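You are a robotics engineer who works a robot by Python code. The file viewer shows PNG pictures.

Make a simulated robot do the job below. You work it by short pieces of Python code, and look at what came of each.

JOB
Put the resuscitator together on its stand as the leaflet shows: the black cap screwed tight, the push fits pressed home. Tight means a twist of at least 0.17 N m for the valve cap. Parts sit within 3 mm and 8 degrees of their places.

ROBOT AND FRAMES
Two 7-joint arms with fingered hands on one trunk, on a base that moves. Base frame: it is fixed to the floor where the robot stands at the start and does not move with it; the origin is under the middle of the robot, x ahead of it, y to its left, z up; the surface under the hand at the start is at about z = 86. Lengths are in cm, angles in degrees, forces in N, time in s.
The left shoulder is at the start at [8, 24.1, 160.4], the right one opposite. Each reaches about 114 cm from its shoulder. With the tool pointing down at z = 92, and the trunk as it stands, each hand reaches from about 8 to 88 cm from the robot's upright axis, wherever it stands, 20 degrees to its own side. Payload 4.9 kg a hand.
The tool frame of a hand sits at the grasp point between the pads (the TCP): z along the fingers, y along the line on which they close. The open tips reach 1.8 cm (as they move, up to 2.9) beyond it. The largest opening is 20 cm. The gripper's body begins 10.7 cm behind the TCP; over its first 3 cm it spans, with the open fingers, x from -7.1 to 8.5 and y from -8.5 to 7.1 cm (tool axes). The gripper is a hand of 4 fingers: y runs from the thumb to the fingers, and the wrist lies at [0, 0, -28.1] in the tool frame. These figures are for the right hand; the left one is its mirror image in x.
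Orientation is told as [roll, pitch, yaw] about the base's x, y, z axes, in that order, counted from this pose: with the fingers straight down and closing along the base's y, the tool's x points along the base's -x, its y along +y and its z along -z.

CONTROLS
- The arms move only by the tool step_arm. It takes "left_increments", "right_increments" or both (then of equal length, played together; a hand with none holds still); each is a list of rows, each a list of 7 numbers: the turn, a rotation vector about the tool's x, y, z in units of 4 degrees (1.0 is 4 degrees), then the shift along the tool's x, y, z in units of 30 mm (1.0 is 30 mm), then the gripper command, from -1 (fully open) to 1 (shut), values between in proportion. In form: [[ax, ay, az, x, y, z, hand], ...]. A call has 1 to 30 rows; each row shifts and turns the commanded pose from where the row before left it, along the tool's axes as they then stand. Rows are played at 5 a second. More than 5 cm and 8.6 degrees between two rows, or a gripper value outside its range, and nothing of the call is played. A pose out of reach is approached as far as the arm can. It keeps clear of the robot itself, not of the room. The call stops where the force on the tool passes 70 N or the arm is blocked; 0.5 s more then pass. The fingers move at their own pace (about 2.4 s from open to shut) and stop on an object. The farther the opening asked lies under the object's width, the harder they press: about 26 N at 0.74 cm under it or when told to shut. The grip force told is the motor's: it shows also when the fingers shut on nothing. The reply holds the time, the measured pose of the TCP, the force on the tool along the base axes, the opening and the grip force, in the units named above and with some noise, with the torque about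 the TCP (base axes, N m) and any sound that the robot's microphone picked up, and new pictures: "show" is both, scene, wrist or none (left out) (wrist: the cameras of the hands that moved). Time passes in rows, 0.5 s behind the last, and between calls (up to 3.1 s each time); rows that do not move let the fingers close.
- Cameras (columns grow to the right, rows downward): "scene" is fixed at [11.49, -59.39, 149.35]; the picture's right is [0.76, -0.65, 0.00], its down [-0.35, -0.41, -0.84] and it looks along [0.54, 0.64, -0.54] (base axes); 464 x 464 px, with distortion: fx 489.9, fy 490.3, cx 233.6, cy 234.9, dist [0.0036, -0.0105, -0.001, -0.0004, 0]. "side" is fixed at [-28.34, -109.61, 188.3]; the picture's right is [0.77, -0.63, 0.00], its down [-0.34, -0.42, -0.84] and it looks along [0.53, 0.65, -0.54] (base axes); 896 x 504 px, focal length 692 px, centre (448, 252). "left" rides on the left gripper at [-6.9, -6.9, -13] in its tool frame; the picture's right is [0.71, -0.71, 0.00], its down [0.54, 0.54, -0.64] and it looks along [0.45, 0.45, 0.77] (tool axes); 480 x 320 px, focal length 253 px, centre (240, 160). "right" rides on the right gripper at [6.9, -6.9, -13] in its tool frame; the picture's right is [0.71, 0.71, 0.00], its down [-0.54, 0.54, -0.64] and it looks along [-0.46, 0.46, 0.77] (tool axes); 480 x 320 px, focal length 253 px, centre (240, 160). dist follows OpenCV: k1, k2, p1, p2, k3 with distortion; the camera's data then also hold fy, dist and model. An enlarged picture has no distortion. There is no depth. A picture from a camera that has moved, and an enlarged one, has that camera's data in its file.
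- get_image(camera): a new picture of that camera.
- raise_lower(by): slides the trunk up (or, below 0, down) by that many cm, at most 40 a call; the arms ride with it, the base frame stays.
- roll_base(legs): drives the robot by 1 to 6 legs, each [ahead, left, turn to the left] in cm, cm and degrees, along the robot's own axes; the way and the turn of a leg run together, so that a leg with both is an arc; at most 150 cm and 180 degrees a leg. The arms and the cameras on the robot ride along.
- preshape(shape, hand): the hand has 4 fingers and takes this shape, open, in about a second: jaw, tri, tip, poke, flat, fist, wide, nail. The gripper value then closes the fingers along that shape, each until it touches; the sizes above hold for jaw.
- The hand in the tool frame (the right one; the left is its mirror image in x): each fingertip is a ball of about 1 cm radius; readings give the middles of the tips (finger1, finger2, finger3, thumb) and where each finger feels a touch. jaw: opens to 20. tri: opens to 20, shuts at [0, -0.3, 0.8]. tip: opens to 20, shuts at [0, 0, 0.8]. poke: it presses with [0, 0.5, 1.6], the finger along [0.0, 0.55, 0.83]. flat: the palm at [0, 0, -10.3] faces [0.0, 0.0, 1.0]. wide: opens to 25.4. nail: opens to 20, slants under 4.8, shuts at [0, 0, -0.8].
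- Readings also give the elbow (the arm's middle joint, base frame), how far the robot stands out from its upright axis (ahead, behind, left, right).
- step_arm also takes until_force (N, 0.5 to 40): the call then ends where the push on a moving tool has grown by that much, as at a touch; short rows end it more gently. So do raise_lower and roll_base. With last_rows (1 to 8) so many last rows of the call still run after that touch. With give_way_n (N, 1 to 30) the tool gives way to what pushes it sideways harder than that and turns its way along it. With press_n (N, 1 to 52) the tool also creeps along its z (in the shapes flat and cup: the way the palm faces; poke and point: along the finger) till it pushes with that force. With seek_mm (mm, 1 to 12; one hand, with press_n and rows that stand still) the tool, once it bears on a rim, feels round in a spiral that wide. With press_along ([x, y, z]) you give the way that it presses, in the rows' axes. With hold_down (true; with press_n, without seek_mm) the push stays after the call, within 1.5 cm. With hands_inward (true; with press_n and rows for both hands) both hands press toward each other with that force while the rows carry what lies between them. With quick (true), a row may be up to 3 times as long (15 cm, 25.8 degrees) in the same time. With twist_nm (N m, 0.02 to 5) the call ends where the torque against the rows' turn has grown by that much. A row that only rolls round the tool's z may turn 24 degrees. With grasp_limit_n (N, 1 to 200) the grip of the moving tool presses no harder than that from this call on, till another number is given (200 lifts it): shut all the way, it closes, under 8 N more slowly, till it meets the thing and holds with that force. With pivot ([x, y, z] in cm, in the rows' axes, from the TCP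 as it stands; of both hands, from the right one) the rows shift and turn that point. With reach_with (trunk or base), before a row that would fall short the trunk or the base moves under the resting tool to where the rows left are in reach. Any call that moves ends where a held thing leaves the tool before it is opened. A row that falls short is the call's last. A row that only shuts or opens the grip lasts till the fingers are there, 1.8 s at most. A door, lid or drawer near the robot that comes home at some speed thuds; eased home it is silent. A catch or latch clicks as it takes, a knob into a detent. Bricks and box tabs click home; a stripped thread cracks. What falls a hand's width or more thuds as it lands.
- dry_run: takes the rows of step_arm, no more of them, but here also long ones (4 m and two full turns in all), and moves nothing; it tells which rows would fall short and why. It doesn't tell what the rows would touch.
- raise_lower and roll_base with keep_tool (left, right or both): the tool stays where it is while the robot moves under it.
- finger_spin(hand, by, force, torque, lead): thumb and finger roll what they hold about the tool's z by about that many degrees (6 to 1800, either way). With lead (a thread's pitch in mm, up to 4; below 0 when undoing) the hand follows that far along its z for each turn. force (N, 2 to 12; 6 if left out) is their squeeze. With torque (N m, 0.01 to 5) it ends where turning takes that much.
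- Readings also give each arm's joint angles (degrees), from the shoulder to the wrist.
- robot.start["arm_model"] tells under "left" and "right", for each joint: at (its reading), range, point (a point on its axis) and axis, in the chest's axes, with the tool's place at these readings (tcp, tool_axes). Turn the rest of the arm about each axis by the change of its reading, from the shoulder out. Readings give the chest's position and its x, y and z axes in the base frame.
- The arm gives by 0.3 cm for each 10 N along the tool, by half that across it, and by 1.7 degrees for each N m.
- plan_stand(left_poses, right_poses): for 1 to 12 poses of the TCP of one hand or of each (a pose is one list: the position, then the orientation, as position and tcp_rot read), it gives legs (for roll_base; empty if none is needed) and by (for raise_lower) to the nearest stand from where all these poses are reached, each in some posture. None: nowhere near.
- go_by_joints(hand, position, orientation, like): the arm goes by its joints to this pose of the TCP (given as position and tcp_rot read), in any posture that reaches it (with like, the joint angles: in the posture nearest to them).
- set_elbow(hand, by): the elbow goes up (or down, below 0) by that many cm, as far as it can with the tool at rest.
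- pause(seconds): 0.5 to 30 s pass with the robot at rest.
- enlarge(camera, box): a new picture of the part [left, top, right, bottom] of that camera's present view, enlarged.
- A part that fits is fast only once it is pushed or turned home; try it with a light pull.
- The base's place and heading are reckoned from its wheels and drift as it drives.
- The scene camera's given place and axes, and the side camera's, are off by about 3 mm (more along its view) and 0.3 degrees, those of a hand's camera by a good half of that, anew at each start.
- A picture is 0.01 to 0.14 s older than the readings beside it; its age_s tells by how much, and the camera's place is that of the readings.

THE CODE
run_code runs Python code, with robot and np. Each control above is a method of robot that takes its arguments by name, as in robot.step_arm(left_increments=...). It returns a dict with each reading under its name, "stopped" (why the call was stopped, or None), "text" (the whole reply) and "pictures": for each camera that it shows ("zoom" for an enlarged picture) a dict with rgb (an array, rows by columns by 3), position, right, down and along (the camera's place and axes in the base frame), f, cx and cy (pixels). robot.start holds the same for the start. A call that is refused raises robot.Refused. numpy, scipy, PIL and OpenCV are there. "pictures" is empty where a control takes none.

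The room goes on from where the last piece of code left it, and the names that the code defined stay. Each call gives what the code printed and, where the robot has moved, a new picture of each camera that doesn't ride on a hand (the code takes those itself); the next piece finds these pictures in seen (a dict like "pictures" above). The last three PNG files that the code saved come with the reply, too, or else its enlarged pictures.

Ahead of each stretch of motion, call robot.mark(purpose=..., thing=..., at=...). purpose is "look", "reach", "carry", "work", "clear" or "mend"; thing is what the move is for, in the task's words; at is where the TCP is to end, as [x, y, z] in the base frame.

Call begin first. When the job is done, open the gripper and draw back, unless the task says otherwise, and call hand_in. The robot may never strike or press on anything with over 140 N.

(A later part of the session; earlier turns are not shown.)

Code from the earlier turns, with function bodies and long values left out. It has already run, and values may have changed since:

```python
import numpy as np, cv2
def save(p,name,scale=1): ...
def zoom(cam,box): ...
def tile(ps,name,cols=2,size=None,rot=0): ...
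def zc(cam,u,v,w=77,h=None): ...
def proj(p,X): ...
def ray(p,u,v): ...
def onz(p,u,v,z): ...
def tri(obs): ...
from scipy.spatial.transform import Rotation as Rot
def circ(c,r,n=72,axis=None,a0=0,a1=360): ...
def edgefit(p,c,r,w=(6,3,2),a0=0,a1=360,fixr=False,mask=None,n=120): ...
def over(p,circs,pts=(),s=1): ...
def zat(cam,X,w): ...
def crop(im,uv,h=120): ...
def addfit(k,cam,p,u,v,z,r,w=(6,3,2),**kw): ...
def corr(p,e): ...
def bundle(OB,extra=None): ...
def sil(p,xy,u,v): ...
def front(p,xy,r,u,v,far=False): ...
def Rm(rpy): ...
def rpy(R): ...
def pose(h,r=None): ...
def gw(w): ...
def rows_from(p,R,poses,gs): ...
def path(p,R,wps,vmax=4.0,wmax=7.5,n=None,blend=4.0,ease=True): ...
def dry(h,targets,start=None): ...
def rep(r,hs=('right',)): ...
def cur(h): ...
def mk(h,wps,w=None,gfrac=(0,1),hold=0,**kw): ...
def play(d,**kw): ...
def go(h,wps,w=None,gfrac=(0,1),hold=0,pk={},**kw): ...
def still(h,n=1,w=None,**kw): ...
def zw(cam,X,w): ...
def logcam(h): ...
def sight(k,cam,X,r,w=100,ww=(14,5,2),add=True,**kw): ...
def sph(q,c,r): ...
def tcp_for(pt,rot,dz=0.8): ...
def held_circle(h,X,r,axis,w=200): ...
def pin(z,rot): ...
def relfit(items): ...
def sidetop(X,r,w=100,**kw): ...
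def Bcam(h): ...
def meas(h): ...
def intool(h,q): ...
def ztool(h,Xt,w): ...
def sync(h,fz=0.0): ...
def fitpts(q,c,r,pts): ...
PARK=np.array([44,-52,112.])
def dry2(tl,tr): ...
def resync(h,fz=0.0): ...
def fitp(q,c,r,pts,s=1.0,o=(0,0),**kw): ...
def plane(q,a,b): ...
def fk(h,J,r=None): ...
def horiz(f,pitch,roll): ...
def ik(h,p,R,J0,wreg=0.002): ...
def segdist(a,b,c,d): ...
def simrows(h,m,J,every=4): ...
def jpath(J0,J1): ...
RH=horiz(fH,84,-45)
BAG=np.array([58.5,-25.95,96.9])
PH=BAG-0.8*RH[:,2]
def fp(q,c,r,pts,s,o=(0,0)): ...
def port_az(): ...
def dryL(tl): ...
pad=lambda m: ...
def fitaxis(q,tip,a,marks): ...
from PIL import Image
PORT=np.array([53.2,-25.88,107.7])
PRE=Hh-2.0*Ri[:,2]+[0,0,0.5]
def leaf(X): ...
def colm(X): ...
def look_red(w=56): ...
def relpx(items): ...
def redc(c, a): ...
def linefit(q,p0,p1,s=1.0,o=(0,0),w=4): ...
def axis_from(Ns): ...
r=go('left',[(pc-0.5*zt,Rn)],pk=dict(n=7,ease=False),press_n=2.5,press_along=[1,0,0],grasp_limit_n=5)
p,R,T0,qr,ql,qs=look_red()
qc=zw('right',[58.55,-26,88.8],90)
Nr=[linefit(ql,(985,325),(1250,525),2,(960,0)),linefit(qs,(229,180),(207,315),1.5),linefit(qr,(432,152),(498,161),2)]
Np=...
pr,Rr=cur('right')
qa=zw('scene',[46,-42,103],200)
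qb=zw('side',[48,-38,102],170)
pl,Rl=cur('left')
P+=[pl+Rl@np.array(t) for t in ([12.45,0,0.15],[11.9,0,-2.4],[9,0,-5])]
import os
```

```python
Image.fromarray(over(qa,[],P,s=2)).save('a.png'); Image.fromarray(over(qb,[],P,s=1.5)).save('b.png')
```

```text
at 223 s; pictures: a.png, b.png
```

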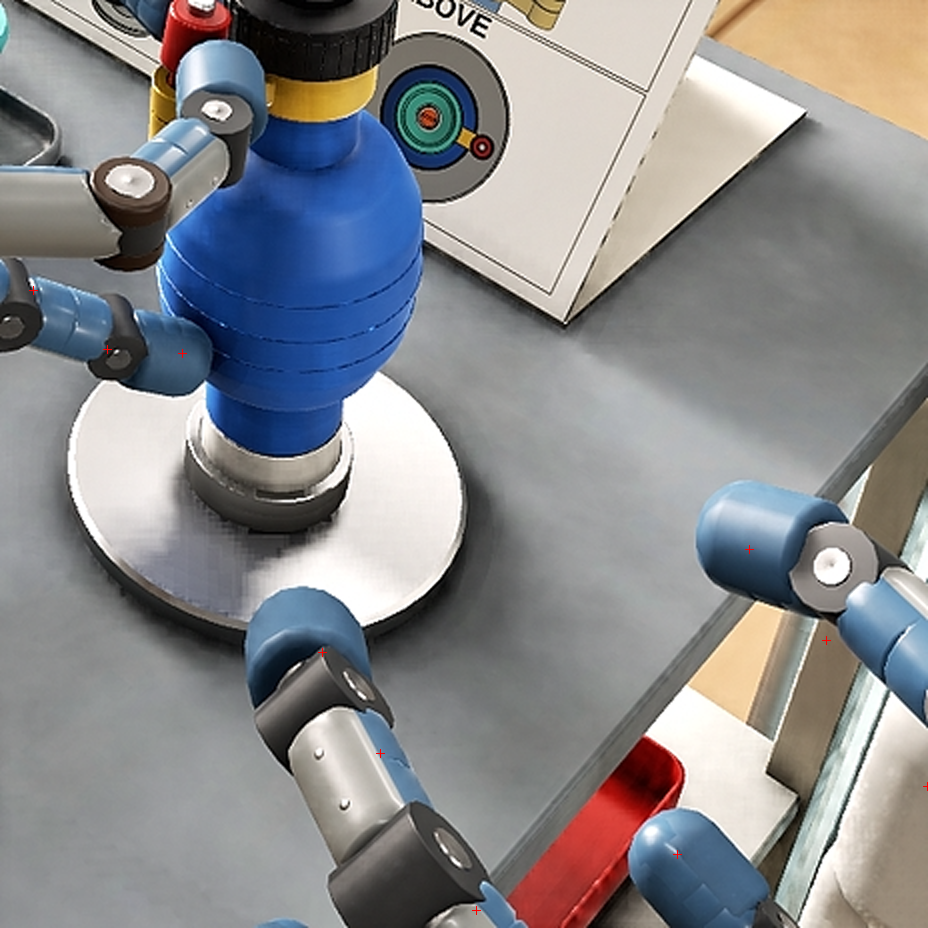

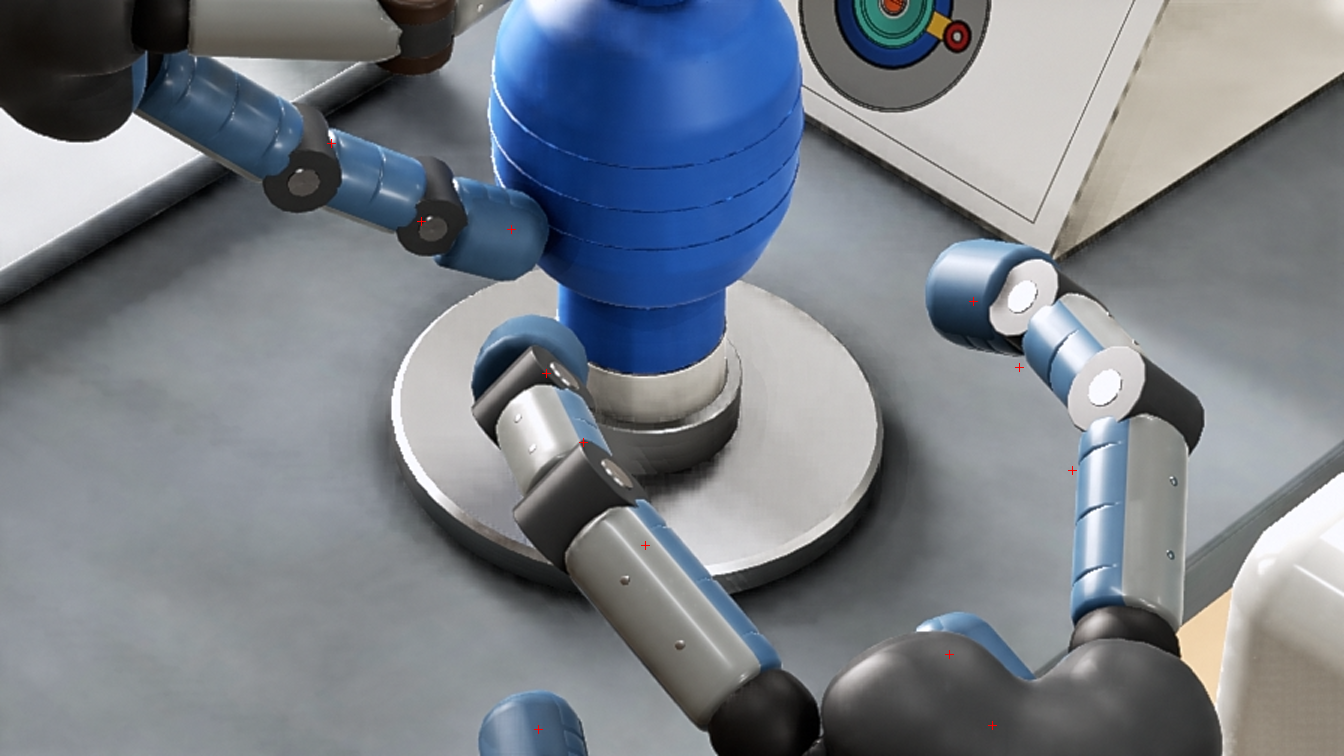

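```python
def poly(P_,n=12): 
    P_=np.array(P_,float); return np.vstack([P_[i]+np.linspace(0,1,n)[:,None]*(P_[i+1]-P_[i]) for i in range(len(P_)-1)])
def rfing(r):
    out=[]
    for d in ([1,0],[0,1],[-1,0],[0,-1]):
        out.append(poly([[d[0]*a_,d[1]*a_,z_] for a_,z_ in ((3.5,-10.5),(r+2.0,-4.7),(r+1.3,-1.3),(r,0.8))]))
    return np.vstack(out)
LSP=poly([[12.7,0,0.15],[12.1,0,-2.3],[10.1,0,-5.3],[4,0,-10]])
LTH=poly([[0,-1.6,-0.8],[0,-4,-1.6],[0,-6,-4],[0,-3.5,-10]])
Lp=np.array([53.95,-26.1,108.75]); LR=Rm([0,-88,-30])
from scipy.spatial.distance import cdist
LS=np.vstack([Lp+LSP@LR.T,Lp-[0,0,0.7]+LSP@LR.T]); LT=Lp-[0,0,0.7]+LTH@LR.T
PP=poly([[53.2,-25.9,106.2],[56,-25.95,106.2]])
def clr(az,pit,roll,zc):
    R_=Rm([0,-(90-pit),az])@Rot.from_euler('z',roll,degrees=True).as_matrix()
    p_=np.array([58.55,-26,zc])-0.8*R_[:,2]
    F=np.vstack([p_-k*R_[:,2]+rfing(7.27)@R_.T for k in np.arange(0,10,0.5)]+[p_+rfing(r_)@R_.T for r_ in (6.5,5.9,5.3)])
    return R_,p_,cdist(F,LS).min()-2.5,cdist(F,LT).min()-2.6,cdist(F,PP).min()-1.3-1.0,F[:,2].min()-1.3
print(np.round(Rm([0,-84,55])@Rot.from_euler('z',135,degrees=True).as_matrix(),2)); print(np.round(RH,2))
for az in (55,65,72):
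  for roll in (115,125,135,145):
    for zc in (96.5,97.5):
        c=clr(az,6,roll,zc); print(az,roll,zc,np.round(c[2:],2))
```

```text
[[-0.54  0.62  0.57]
 [ 0.47 -0.35  0.81]
 [ 0.7   0.7  -0.1 ]]
[[-0.54  0.62  0.57]
 [ 0.47 -0.35  0.81]
 [ 0.7   0.7  -0.1 ]]
55 115 96.5 [-0.42  4.23  3.64 87.42]
55 115 97.5 [ 0.16  3.24  3.22 88.42]
55 125 96.5 [ 0.98  2.78  2.8  88.22]
55 125 97.5 [ 0.39  1.79  1.99 89.22]
55 135 96.5 [ 0.69  1.56  1.25 89.26]
55 135 97.5 [-0.24  0.57  0.46 90.26]
55 145 96.5 [ 0.13  0.6  -0.2  88.22]
55 145 97.5 [-0.76 -0.39 -1.07 89.22]
65 115 96.5 [-0.13  4.31  3.85 87.42]
65 115 97.5 [ 0.57  3.32  3.27 88.42]
65 125 96.5 [ 1.22  2.95  2.65 88.22]
65 125 97.5 [ 0.31  1.95  1.8  89.22]
65 135 96.5 [ 0.47  1.75  1.16 89.26]
65 135 97.5 [-0.49  0.76  0.28 90.26]
65 145 96.5 [-0.24  0.82 -0.1  88.22]
65 145 97.5 [-1.15 -0.15 -1.06 89.22]
72 115 96.5 [-2.000e-02  4.450e+00  3.960e+00  8.742e+01]
72 115 97.5 [ 0.79  3.46  3.23 88.42]
72 125 96.5 [ 1.17  3.07  2.62 88.22]
72 125 97.5 [ 0.3   2.08  1.74 89.22]
72 135 96.5 [ 0.38  1.86  1.19 89.26]
72 135 97.5 [-0.57  0.87  0.27 90.26]
72 145 96.5 [-4.100e-01  1.010e+00  6.000e-02  8.822e+01]
72 145 97.5 [-1.370e+00  7.000e-02 -9.000e-01  8.922e+01]
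at 223 s; pictures: none, as the robot has not moved
```

```python
RHb,PHb=clr(57,6,127,96.7)[:2]; print(PHb,clr(57,6,127,96.7)[2:])
resync('left',1.0); pc,Rc=cur('left'); print(pc)
ml=mk('left',[(pc+[0.62,-0.28,0.12],Rm([0,-86.5,-30]))],n=8)
mr=mk('right',[(PHb-9*RHb[:,2],RHb),(PHb,RHb)],vmax=2.0,blend=3.0)
print(len(mr[0]), robot.dry_run(right_increments=mr[0])['text'][:200])
robot.mark(purpose='reach',thing='blue bag (steady it for the relief valve)',at=[float(v) for v in PHb])
r=play({'left':ml,'right':mr}); print(r['left_touch'],r['right_touch'])
qa=zw('scene',[55,-26,101],170); qb=zw('side',[55,-26,100],170); qc=robot.get_image(camera='right')['pictures']['right']; qd=zw('left',PORT+[0,0,0.4],70)
tile([qa,qb,np.rot90(qc['rgb']),qd],'a.png',2)
```

```text
[ 58.11667564 -26.66726099  96.78362277] (np.float64(0.9764698110386871), np.float64(2.3299538157264057), np.float64(2.2821936868257966), np.float64(88.61211170221296))
[ 53.43229102 -25.92772565 108.66140944]
16 every row is in reach
right fingertips at the last pose, as now bent (base frame): [[53.9, -22.3, 100.9], [62.5, -27.8, 102.4], [63.1, -29.4, 92.3], [54.6, -24.1, 90.8]]
t 226.3 stopped: None
left [54.15, -26.19, 108.75] [-1.8, -86.8, -27.7] F [-0.9, 0.3, 1.3] T [0.03, 0.23, 0.0] w 1.31 gf 5.2
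  tips [[-12.12, -0.02, 0.37], [-0.03, 1.66, -0.81], [12.38, -0.07, 0.28], [0.01, -1.58, -0.77]] J [-96.9, 73.3, 145.8, 94.1, 62.2, -64.0, -56.1]
right [58.16, -26.66, 96.7] [82.5, 36.6, -37.5] F [-0.1, -0.3, 0.3] T [0.03, -0.01, 0.02] w 12.47 gf 0.0
  tips [[7.29, 0.04, 0.89], [0.01, 7.33, 0.8], [-7.2, 0.0, 0.79], [-0.05, -7.21, 0.84]] J [95.8, 39.1, -119.1, 73.5, 147.0, -53.3, -87.8]
  | left_touch: [-, [0.03, 0.9, -0.62], [12.34, 0.43, 1.05], [0.0, -0.93, -0.8]]
  | left joints allow a turn about the tool's z of: [50.0, -230.0]
  | right joints allow a turn about the tool's z of: [270.0, -70.0]
Traceback (most recent call last):
  File "code120", line 7, in <module>
    r=play({'left':ml,'right':mr}); print(r['left_touch'],r['right_touch'])
                                                          ~^^^^^^^^^^^^^^^
KeyError: 'right_touch'
at 226 s; pictures: scene, side
```

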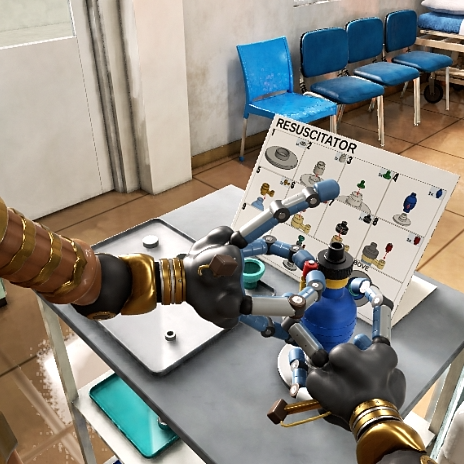

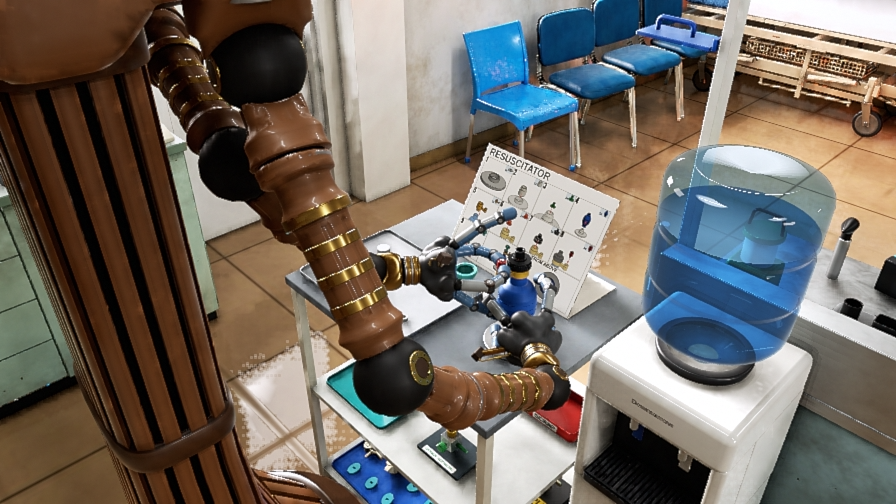

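```python
def look2():
    qa=zw('scene',PORT+[0,0,0.6],50); qb=zw('side',PORT+[0,0,0.6],40); qc=robot.get_image(camera='right')['pictures']['right']; qd=zw('left',PORT+[0,0,0.5],80)
    try: qe=zw('right',PORT+[0,0,0.3],80)
    except Exception as e: print(e); qe=qc
    im=np.zeros((1340,1660,3),np.uint8)
    im[:640,:960]=cv2.resize(qd['rgb'],None,fx=2,fy=2,interpolation=cv2.INTER_CUBIC)
    im[:696,960:1656]=over(qa,[(PORT,0.97)],s=1.5)
    im[700:1180,:320]=np.rot90(qc['rgb']); im[700:1180,330:650]=np.rot90(qe['rgb']); im[700:1204,700:1596]=qb['rgb']
    Image.fromarray(im[:1210]).save('a.png'); return qa,qb,qd,qe
qa,qb,qd,qe=look2()
```

```text
Traceback (most recent call last):
  File "code121", line 10, in <module>
    qa,qb,qd,qe=look2()
                ~~~~~^^
  File "code121", line 2, in look2
    qa=zw('scene',PORT+[0,0,0.6],50); qb=zw('side',PORT+[0,0,0.6],40); qc=robot.get_image(camera='right')['pictures']['right']; qd=zw('left',PORT+[0,0,0.5],80)
  File "code12", line 34, in zw
    return corr(zat(cam,X,w),E[cam])
                ~~~^^^^^^^^^
  File "code7", line 7, in zat
    return zc(cam,u,v,w)
TypeError: 'float' object is not callable
at 226 s; pictures: none, as the robot has not moved
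```

```python
def zc(cam,u,v,w=77,h=None):
    if cam=='scene': h=w
    elif cam=='side': h=h or w*504/896
    else: h=h or w*2/3
    return zoom(cam,[round(u-w/2),round(v-h/2),round(u-w/2)+round(w),round(v-h/2)+round(h)])
qa,qb,qd,qe=look2()
```

```text
at 226 s; pictures: a.png
```

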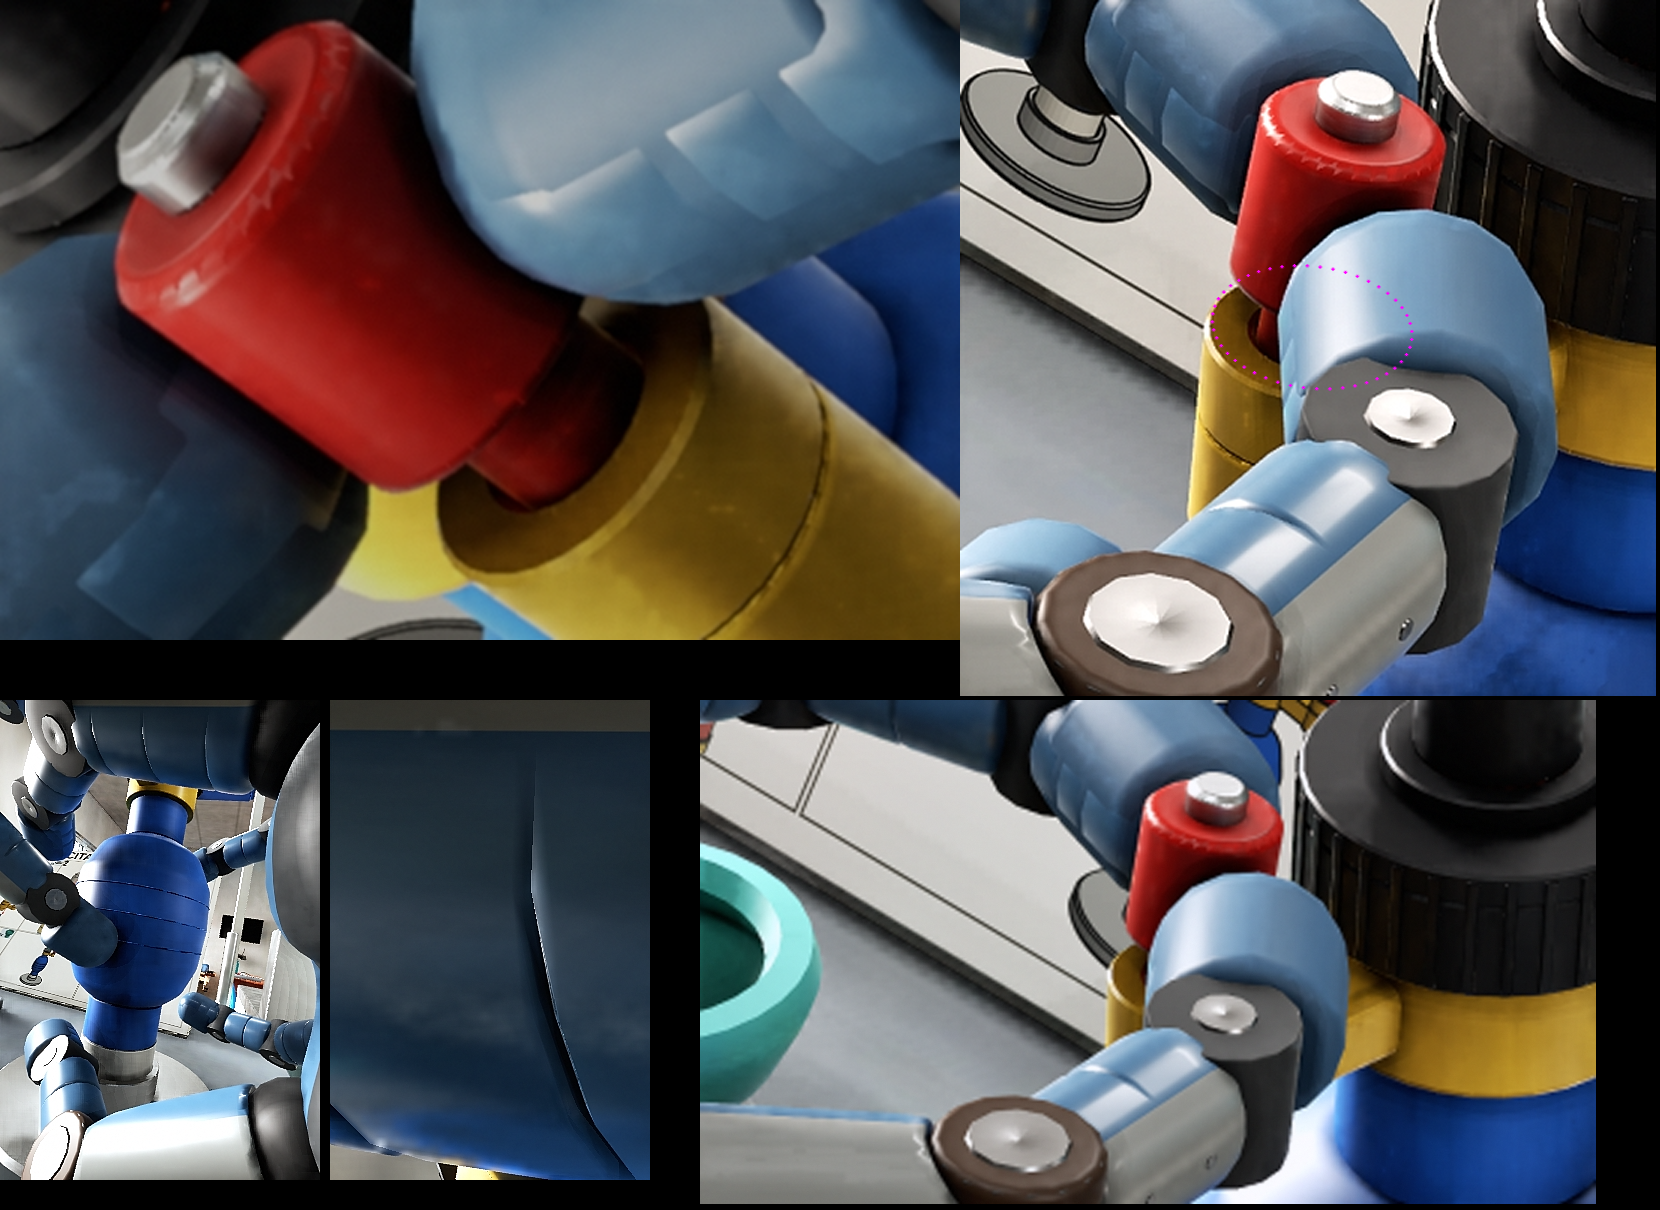

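```python
robot.mark(purpose='work',thing='blue bag (steady it for the relief valve)',at=[float(v) for v in PHb])
r=still('right',4,w=0,grasp_limit_n=9); rep(r,('left',))
qa,qb,qd,qe=look2()
```

```text
t 228.9 stopped: None
right [58.1, -26.71, 96.51] [82.6, 36.6, -37.4] F [-0.2, 0.5, -0.2] T [0.1, -0.03, 0.06] w 9.06 gf 8.2
  tips [[5.92, 0.07, 0.8], [-0.07, 6.56, 0.84], [-5.11, 0.0, 0.81], [0.04, -5.04, 0.79]] J [95.8, 39.0, -119.2, 73.5, 147.0, -53.3, -87.9]
  | left_mean force: [-0.88, 0.17, 1.02]
  | left_touch: [-, [0.0, 0.84, -0.7], [12.3, 0.37, 1.01], [0.01, -0.79, -0.76]]
  | right_mean force: [0.0, 0.23, 0.12]
  | right_touch: [[5.24, 0.34, 0.86], [0.32, 6.02, 0.74], [-4.4, -0.22, 0.74], [-0.17, -4.3, 0.8]]
  | right joints allow a turn about the tool's z of: [270.0, -70.0]
t 228.9 stopped: None
left [54.16, -26.18, 108.76] [-2.5, -86.7, -27.2] F [-1.3, 0.8, 1.0] T [0.03, 0.21, 0.0] w 1.31 gf 5.1
  tips [[-12.12, -0.02, 0.37], [-0.03, 1.66, -0.81], [12.38, -0.07, 0.28], [0.01, -1.58, -0.77]] J [-96.9, 73.4, 145.7, 94.1, 62.2, -64.0, -56.1]
  | left_mean force: [-0.88, 0.17, 1.02]
  | left_touch: [-, [0.0, 0.84, -0.7], [12.3, 0.37, 1.01], [0.01, -0.79, -0.76]]
  | right_mean force: [0.0, 0.23, 0.12]
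  | right_touch: [[5.24, 0.34, 0.86], [0.32, 6.02, 0.74], [-4.4, -0.22, 0.74], [-0.17, -4.3, 0.8]]
  | right joints allow a turn about the tool's z of: [270.0, -70.0]
at 229 s; pictures: scene, side, a.png
```

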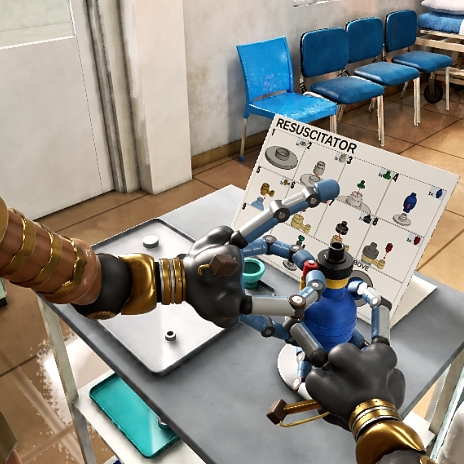

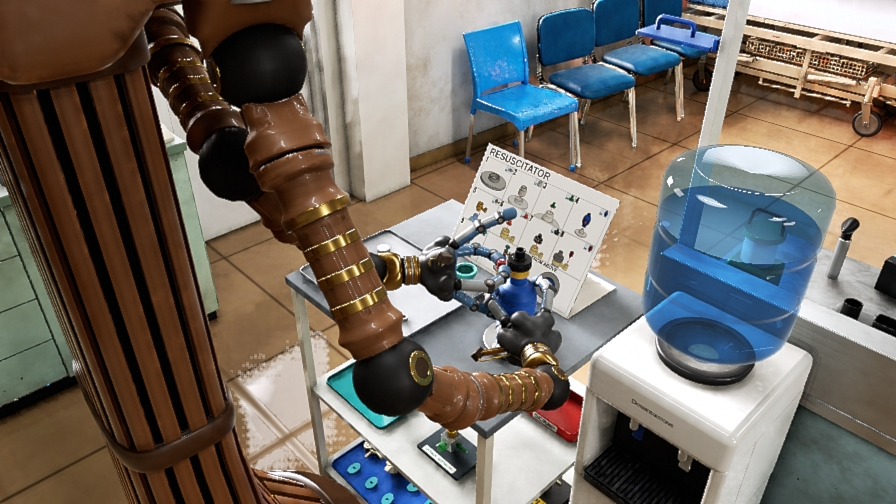

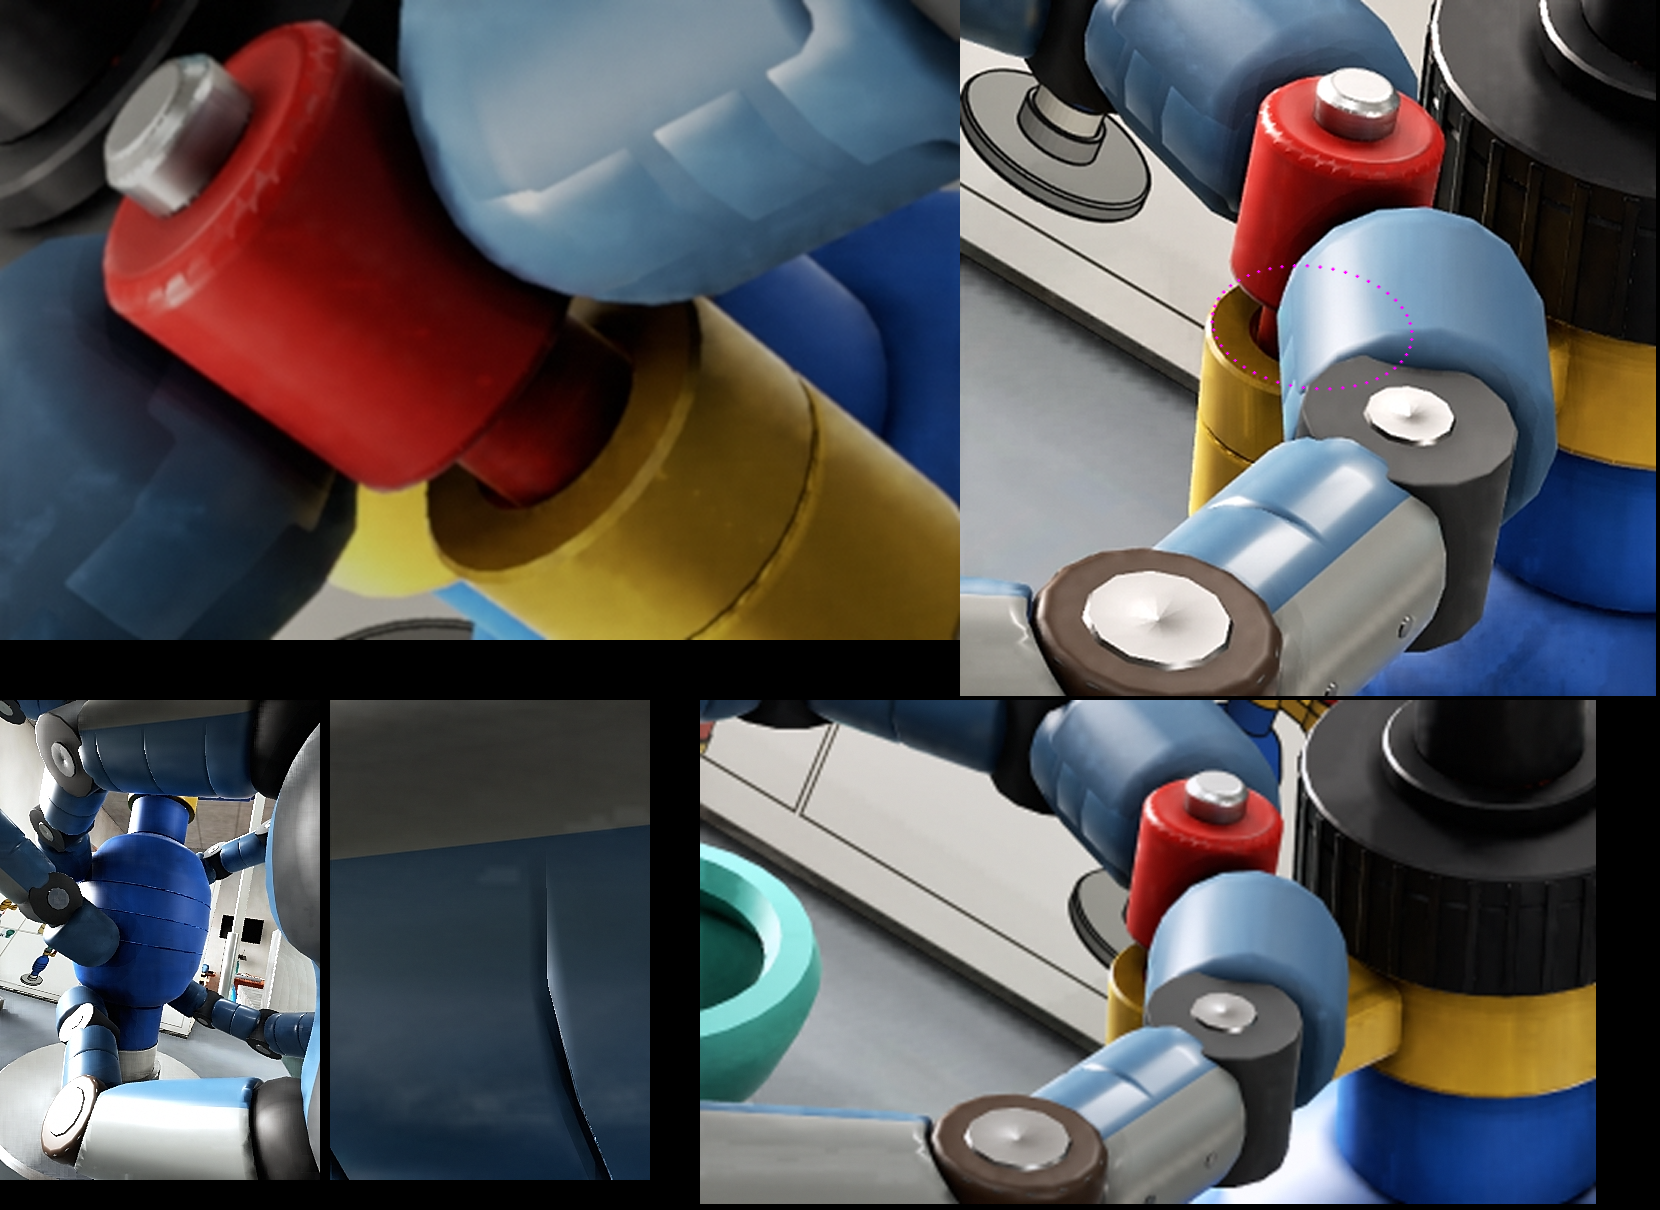

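```python
def tilts(qa,qb,qd,L):
    Nr=[linefit(qd,*L[0],2),linefit(qa,*L[1],1.5,(960,0)),linefit(qb,*L[2],1,(700,700))]
    Np=[linefit(qd,*L[3],2),linefit(qa,*L[4],1.5,(960,0)),linefit(qb,*L[5],1,(700,700))]
    a1,a2=axis_from(Nr),axis_from(Np); print('red',a1,'port',a2,'rel',a1-a2)
    Nr.append(linefit(qd,*L[6],2)); print('red (with the other edge)',axis_from(Nr))
tilts(qa,qb,qd,[((125,320),(350,478)),((1253,145),(1234,255)),((1139,830),(1129,915)),((720,315),(945,490)),((1203,350),(1191,495)),((1108,990),(1106,1035)),((345,42),(392,80))])
```

```text
[126.1 318.5] [349.9 478.1] res 0.02 N [-0.06   0.998  0.009]
[1252.1  144.9] [1231.7  254.6] res 0.19 N [-0.593  0.802  0.071]
[1139.2  830. ] [1126.5  914.7] res 0.28 N [-0.675  0.733  0.088]
[722.8 311.4] [943.9 491.4] res 0.03 N [0.077 0.997 0.004]
[1203.1  350. ] [1189.5  494.9] res 0.25 N [-0.64   0.769  0.001]
[1108.7  990. ] [1109.1 1035.1] res 0.09 N [-0.741  0.67  -0.041]
red [ 7.09239355 -0.0637355 ] port [-2.08122689 -0.28814586] rel [9.17362044 0.22441035]
[347.9  38.4] [395.3  75.9] res 0.01 N [ 0.064  0.998 -0.004]
red (with the other edge) [ 6.96281538 -0.16241109]
at 229 s; pictures: none, as the robot has not moved
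```

```python
pc,Rc=cur('left')
robot.mark(purpose='work',thing='red relief valve',at=[float(v) for v in pc+[-0.27,0,-0.5]])
r=go('left',[(pc+[-0.27,0,0],Rc)],hold=2,pk=dict(n=6,ease=False),press_n=4.0,press_along=[1,0,0]); print(r['right_force'],r['right_wrist_torque'])
qa,qb,qd,qe=look2()
```

```text
t 230.7 stopped: None
left [53.83, -26.07, 108.81] [-0.9, -87.0, -28.7] F [1.4, 0.3, 3.4] T [0.02, 0.09, -0.01] w 1.38 gf 5.1
  tips [[-12.12, -0.02, 0.37], [-0.14, 1.7, -0.78], [12.32, 0.04, 0.24], [0.01, -1.58, -0.77]] J [-97.0, 73.2, 145.9, 93.9, 62.6, -64.2, -56.3]
  | left_mean force: [-0.32, -0.39, 3.07]
  | left_touch: [-, [-0.11, 1.03, -0.78], [12.12, 0.42, 0.96], [0.03, -0.8, -0.91]]
  | right_mean force: [-0.94, 1.16, -0.78]
  | right_touch: [[5.3, 0.38, 0.94], [0.3, 5.86, 0.85], [-4.42, -0.17, 0.67], [-0.12, -4.34, 0.7]]
  | left joints allow a turn about the tool's z of: [50.0, -230.0]
[-0.8, 0.7, -0.1] [0.07, -0.15, 0.03]
at 231 s; pictures: scene, side, a.png
```

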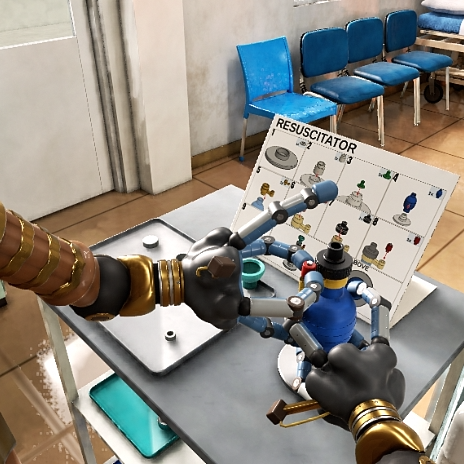

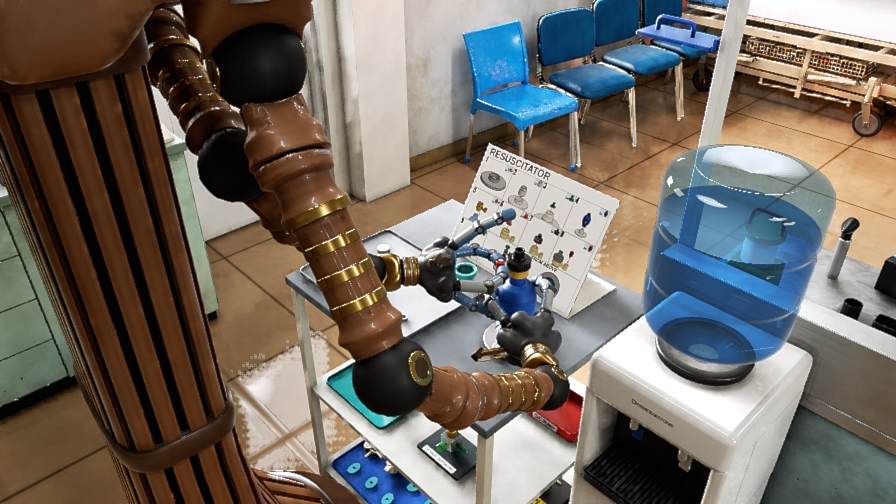

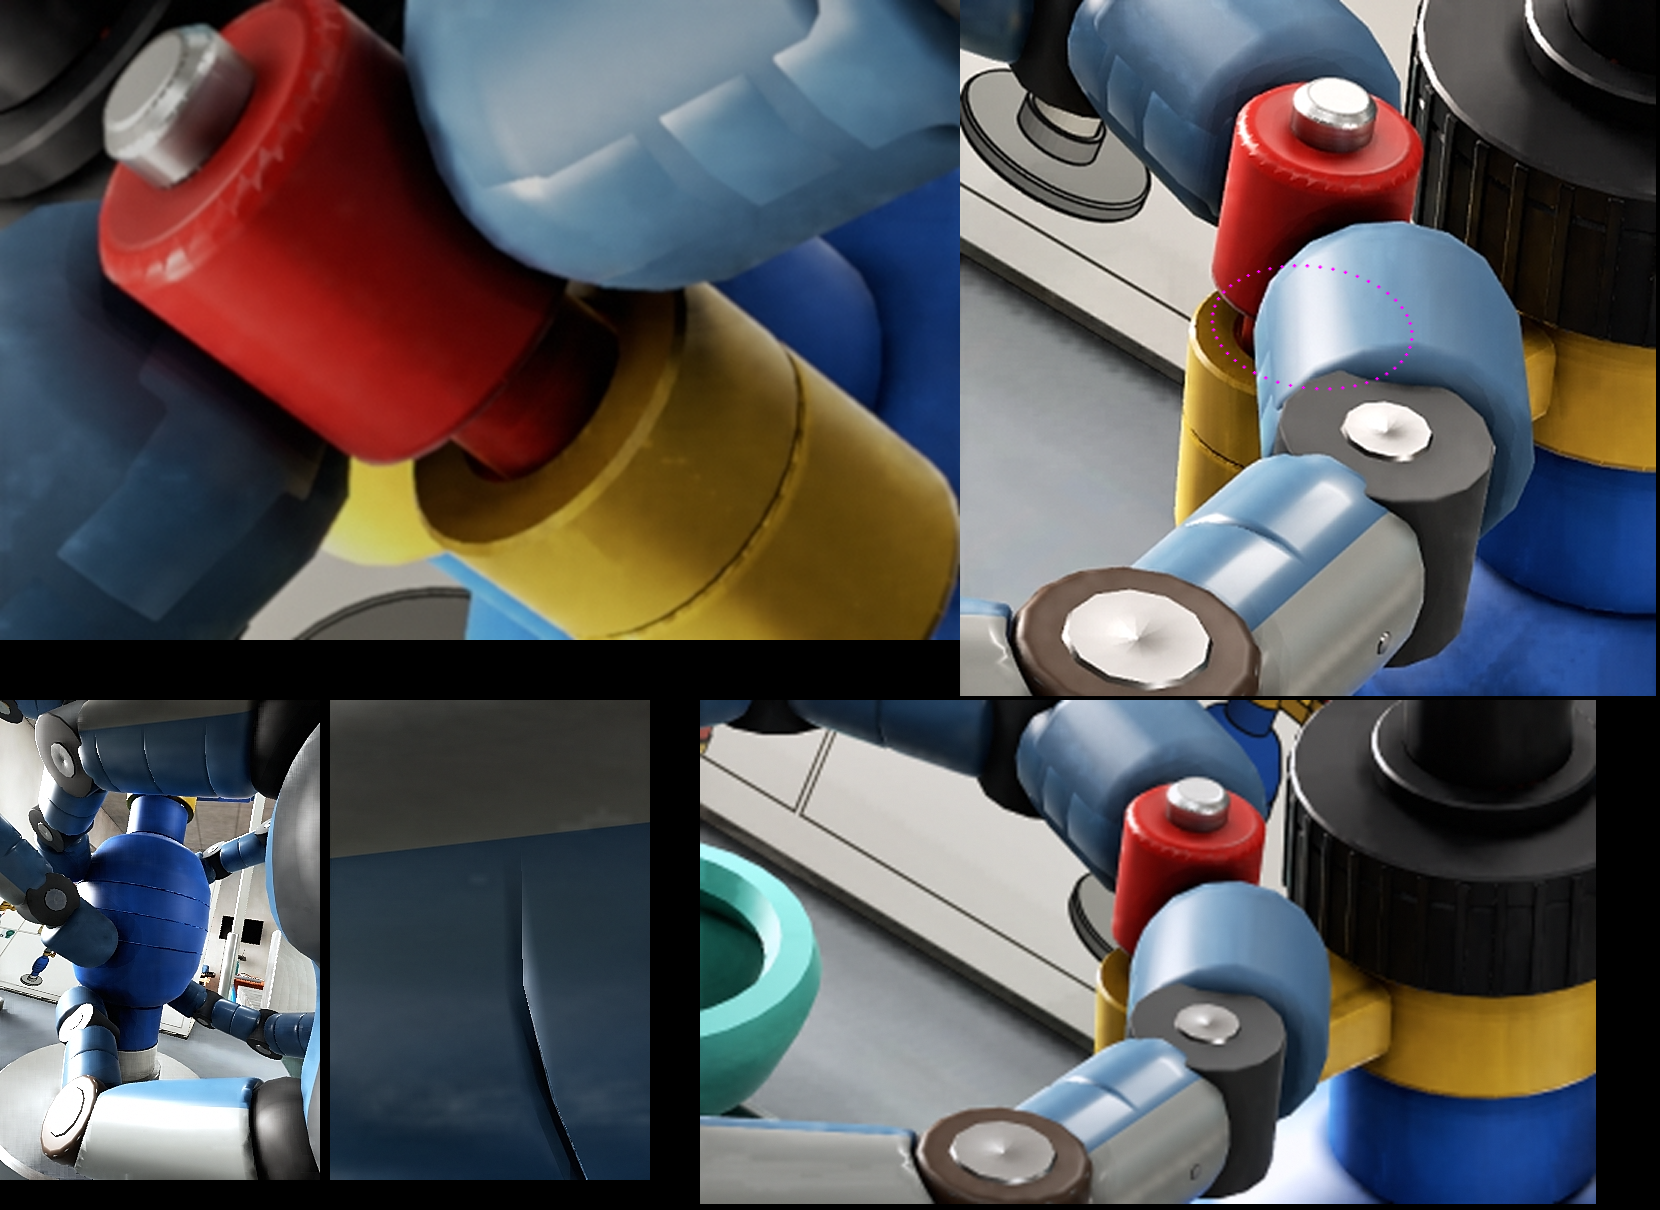

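```python
resync('left',3.0); pc,Rc=cur('left'); print(pc,rpy(Rc))
Rn=Rot.from_euler('y',-2.0,degrees=True).as_matrix()@Rm([0,-86.8,-30])
r=go('left',[(pc+[-0.33,0.08,0],Rn)],hold=3,pk=dict(n=6,ease=False),press_n=4.5,press_along=[1,0,0]); print(r['right_force'],r['right_wrist_torque'])
qa,qb,qd,qe=look2()
```

```text
[ 53.83675829 -26.09207319 108.71400022] [ -2.90340549 -86.97181043 -26.71480049]
t 232.7 stopped: None
left [53.46, -26.06, 108.56] [33.3, -88.0, -63.5] F [0.9, -0.1, 3.3] T [-0.02, 0.19, -0.01] w 1.3 gf 5.0
  tips [[-12.12, -0.02, 0.37], [0.0, 1.74, -0.67], [12.34, -0.12, 0.3], [0.01, -1.58, -0.77]] J [-97.5, 72.1, 145.9, 93.1, 64.0, -65.3, -57.7]
  | left_mean force: [0.23, -0.08, 3.58]
  | left_touch: [-, [0.06, 1.0, -0.7], [12.24, 0.24, 1.01], [0.08, -0.82, -0.83]]
  | right_mean force: [-1.29, 0.75, -0.24]
  | right_touch: [[5.29, 0.31, 0.88], [0.31, 5.89, 0.82], [-4.36, -0.35, 0.76], [-0.08, -4.26, 0.78]]
  | left joints allow a turn about the tool's z of: [40.0, -230.0]
[-2.1, 1.0, -0.4] [-0.02, -0.16, -0.01]
at 233 s; pictures: scene, side, a.png
```

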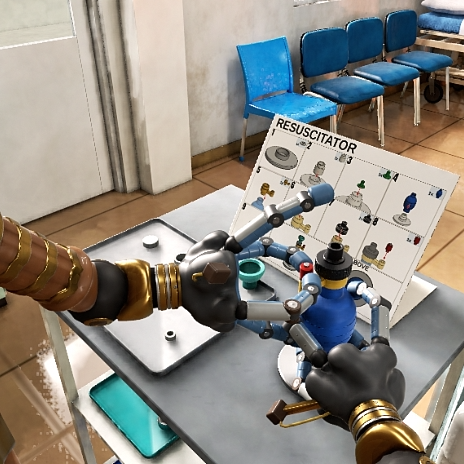

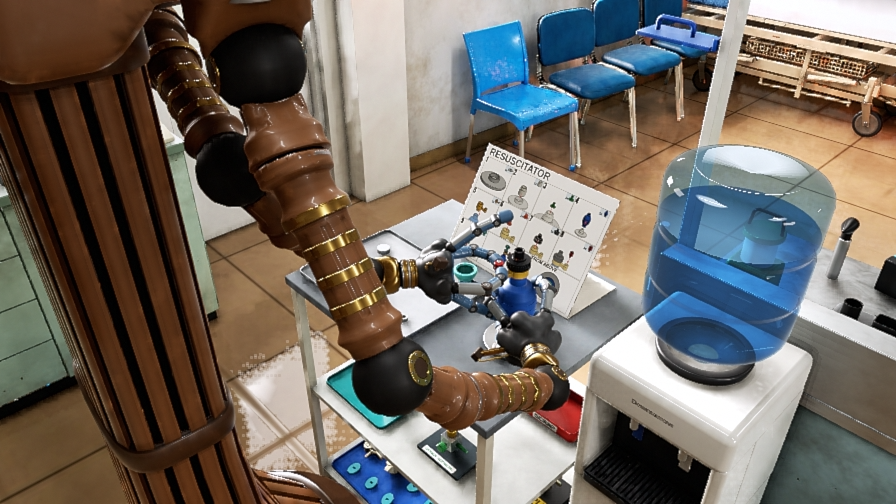

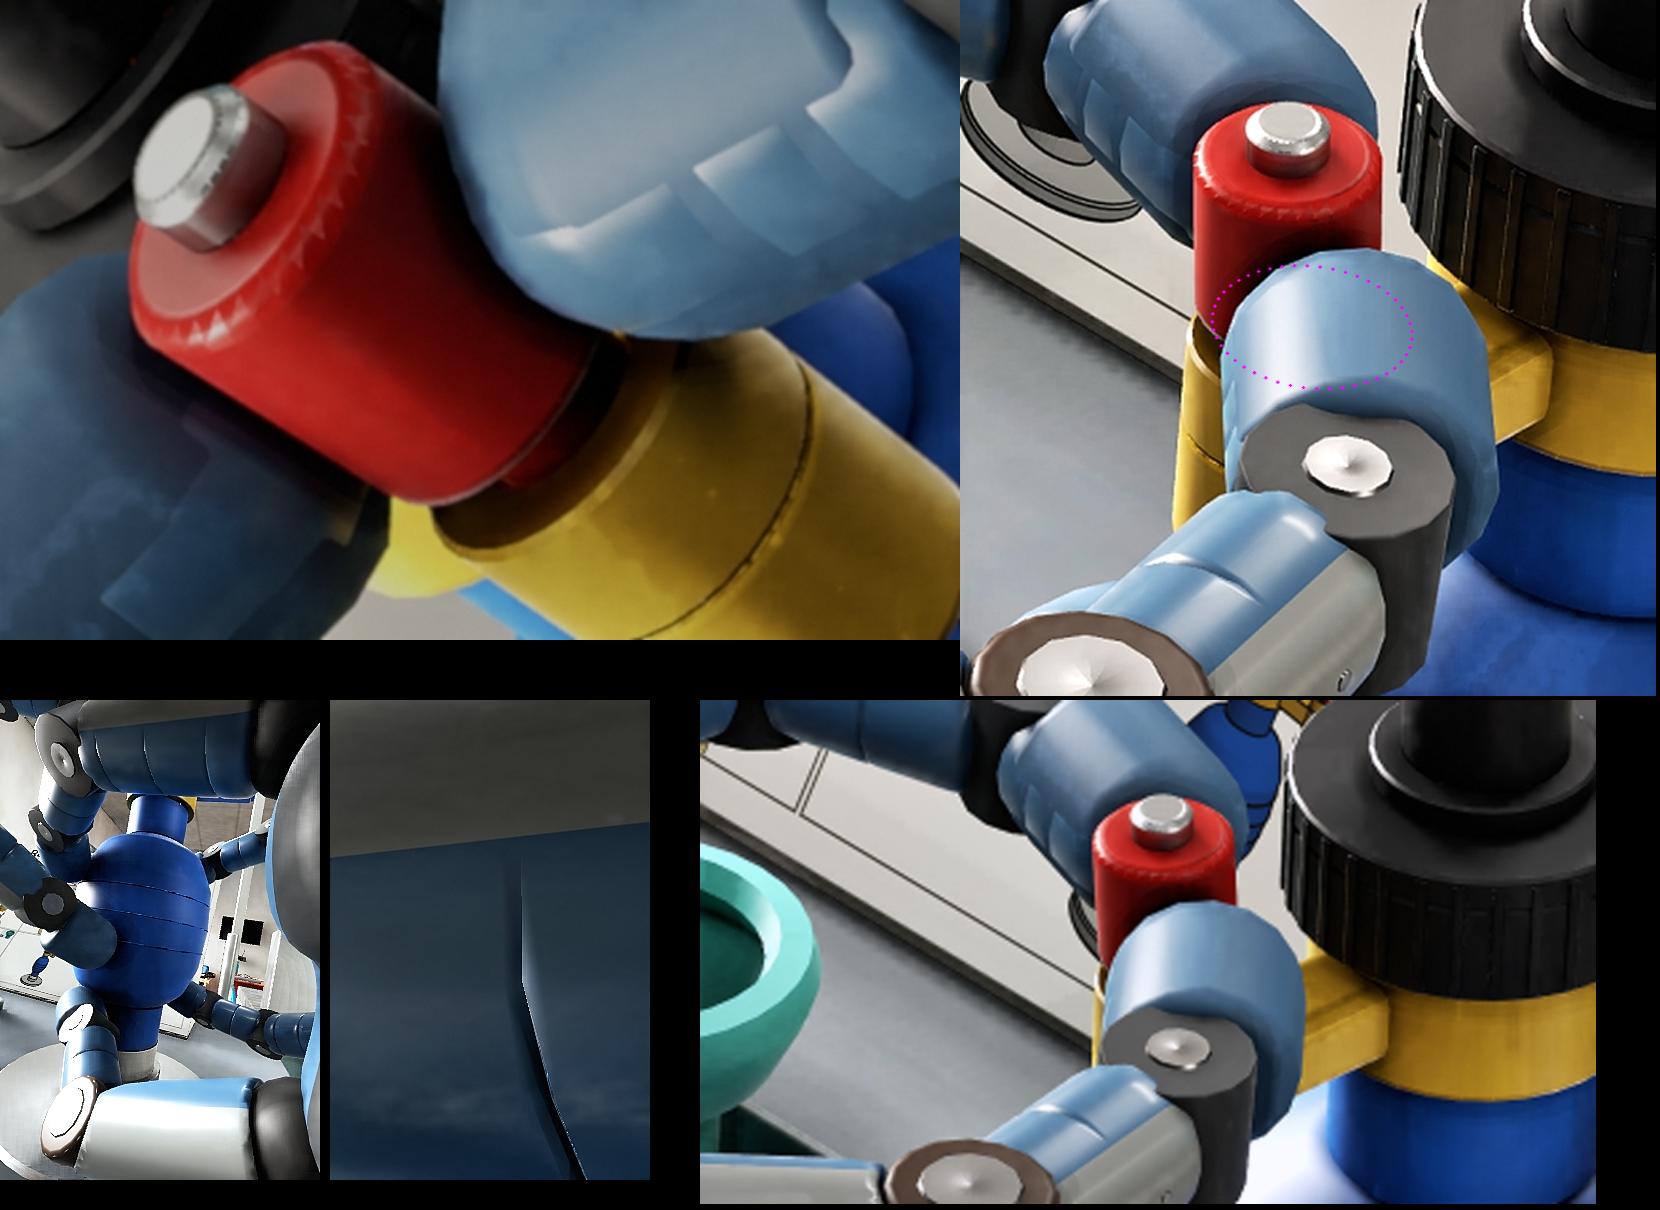

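```python
Nr=[linefit(qd,(160,355),(385,492),2),linefit(qa,(1194,180),(1195,305),1.5,(960,0)),linefit(qb,(1093,850),(1098,945),1,(700,700)),linefit(qa,(1382,170),(1381,240),1.5,(960,0)),linefit(qd,(375,68),(430,110),2)]
Np=[linefit(qd,(775,338),(950,483),2),linefit(qa,(1186,360),(1174,515),1.5,(960,0)),linefit(qd,(470,585),(535,628),2)]
print(axis_from(Nr),axis_from(Np))
```

```text
[161.3 352.9] [384.3 493.1] res 0.21 N [-0.081  0.996 -0.04 ]
[1192.3  180. ] [1195.9  305. ] res 0.25 N [-0.693  0.715 -0.094]
[1092.   850.1] [1097.5  945. ] res 0.34 N [-0.758  0.648 -0.08 ]
[1381.6  170. ] [1381.5  240. ] res 0.0 N [-0.664  0.743 -0.085]
[377.3  64.9] [433.2 105.9] res 0.04 N [ 0.052  0.998 -0.03 ]
[775.2 337.7] [953.1 479.2] res 0.02 N [0.077 0.997 0.001]
[1184.3  359.9] [1172.2  514.9] res 0.25 N [-0.649  0.761 -0.01 ]
[471.8 581. ] [542.7 615.1] res 0.06 N [-0.146  0.98  -0.132]
[-5.02117295  1.98474447] [0.7474858  3.24711473]
at 233 s; pictures: none, as the robot has not moved
```

```python
resync('left',3.5); pc,Rc=cur('left'); print(pc)
Rn=Rot.from_euler('y',1.0,degrees=True).as_matrix()@Rn
r=go('left',[(pc+[0.2,-0.05,0],Rn)],hold=3,pk=dict(n=6,ease=False),press_n=7,press_along=[1,0,0],grasp_limit_n=8); print(r['right_force'],r['right_wrist_torque'])
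qa,qb,qd,qe=look2()
```

```text
[ 53.48212954 -26.05518538 108.48310596]
t 234.9 stopped: None
left [53.62, -26.14, 108.53] [17.4, -87.3, -47.7] F [-1.7, 1.5, 6.9] T [0.09, 0.31, 0.0] w 1.31 gf 8.1
  tips [[-11.61, 0.04, 0.57], [-0.07, 1.63, -0.8], [12.02, -0.13, 0.5], [-0.05, -1.63, -0.87]] J [-97.3, 72.2, 145.8, 93.3, 63.0, -64.6, -57.0]
  | left_mean force: [-1.64, 0.4, 6.93]
  | left_touch: [-, [-0.01, 0.85, -0.84], [11.89, 0.42, 1.06], [-0.05, -0.83, -0.88]]
  | right_mean force: [0.08, 0.18, 0.07]
  | right_touch: [[5.28, 0.33, 0.9], [0.18, 5.91, 0.78], [-4.33, -0.31, 0.75], [-0.05, -4.21, 0.79]]
  | left joints allow a turn about the tool's z of: [40.0, -230.0]
[0.6, 0.3, -0.5] [0.02, -0.14, 0.04]
at 235 s; pictures: scene, side, a.png
```

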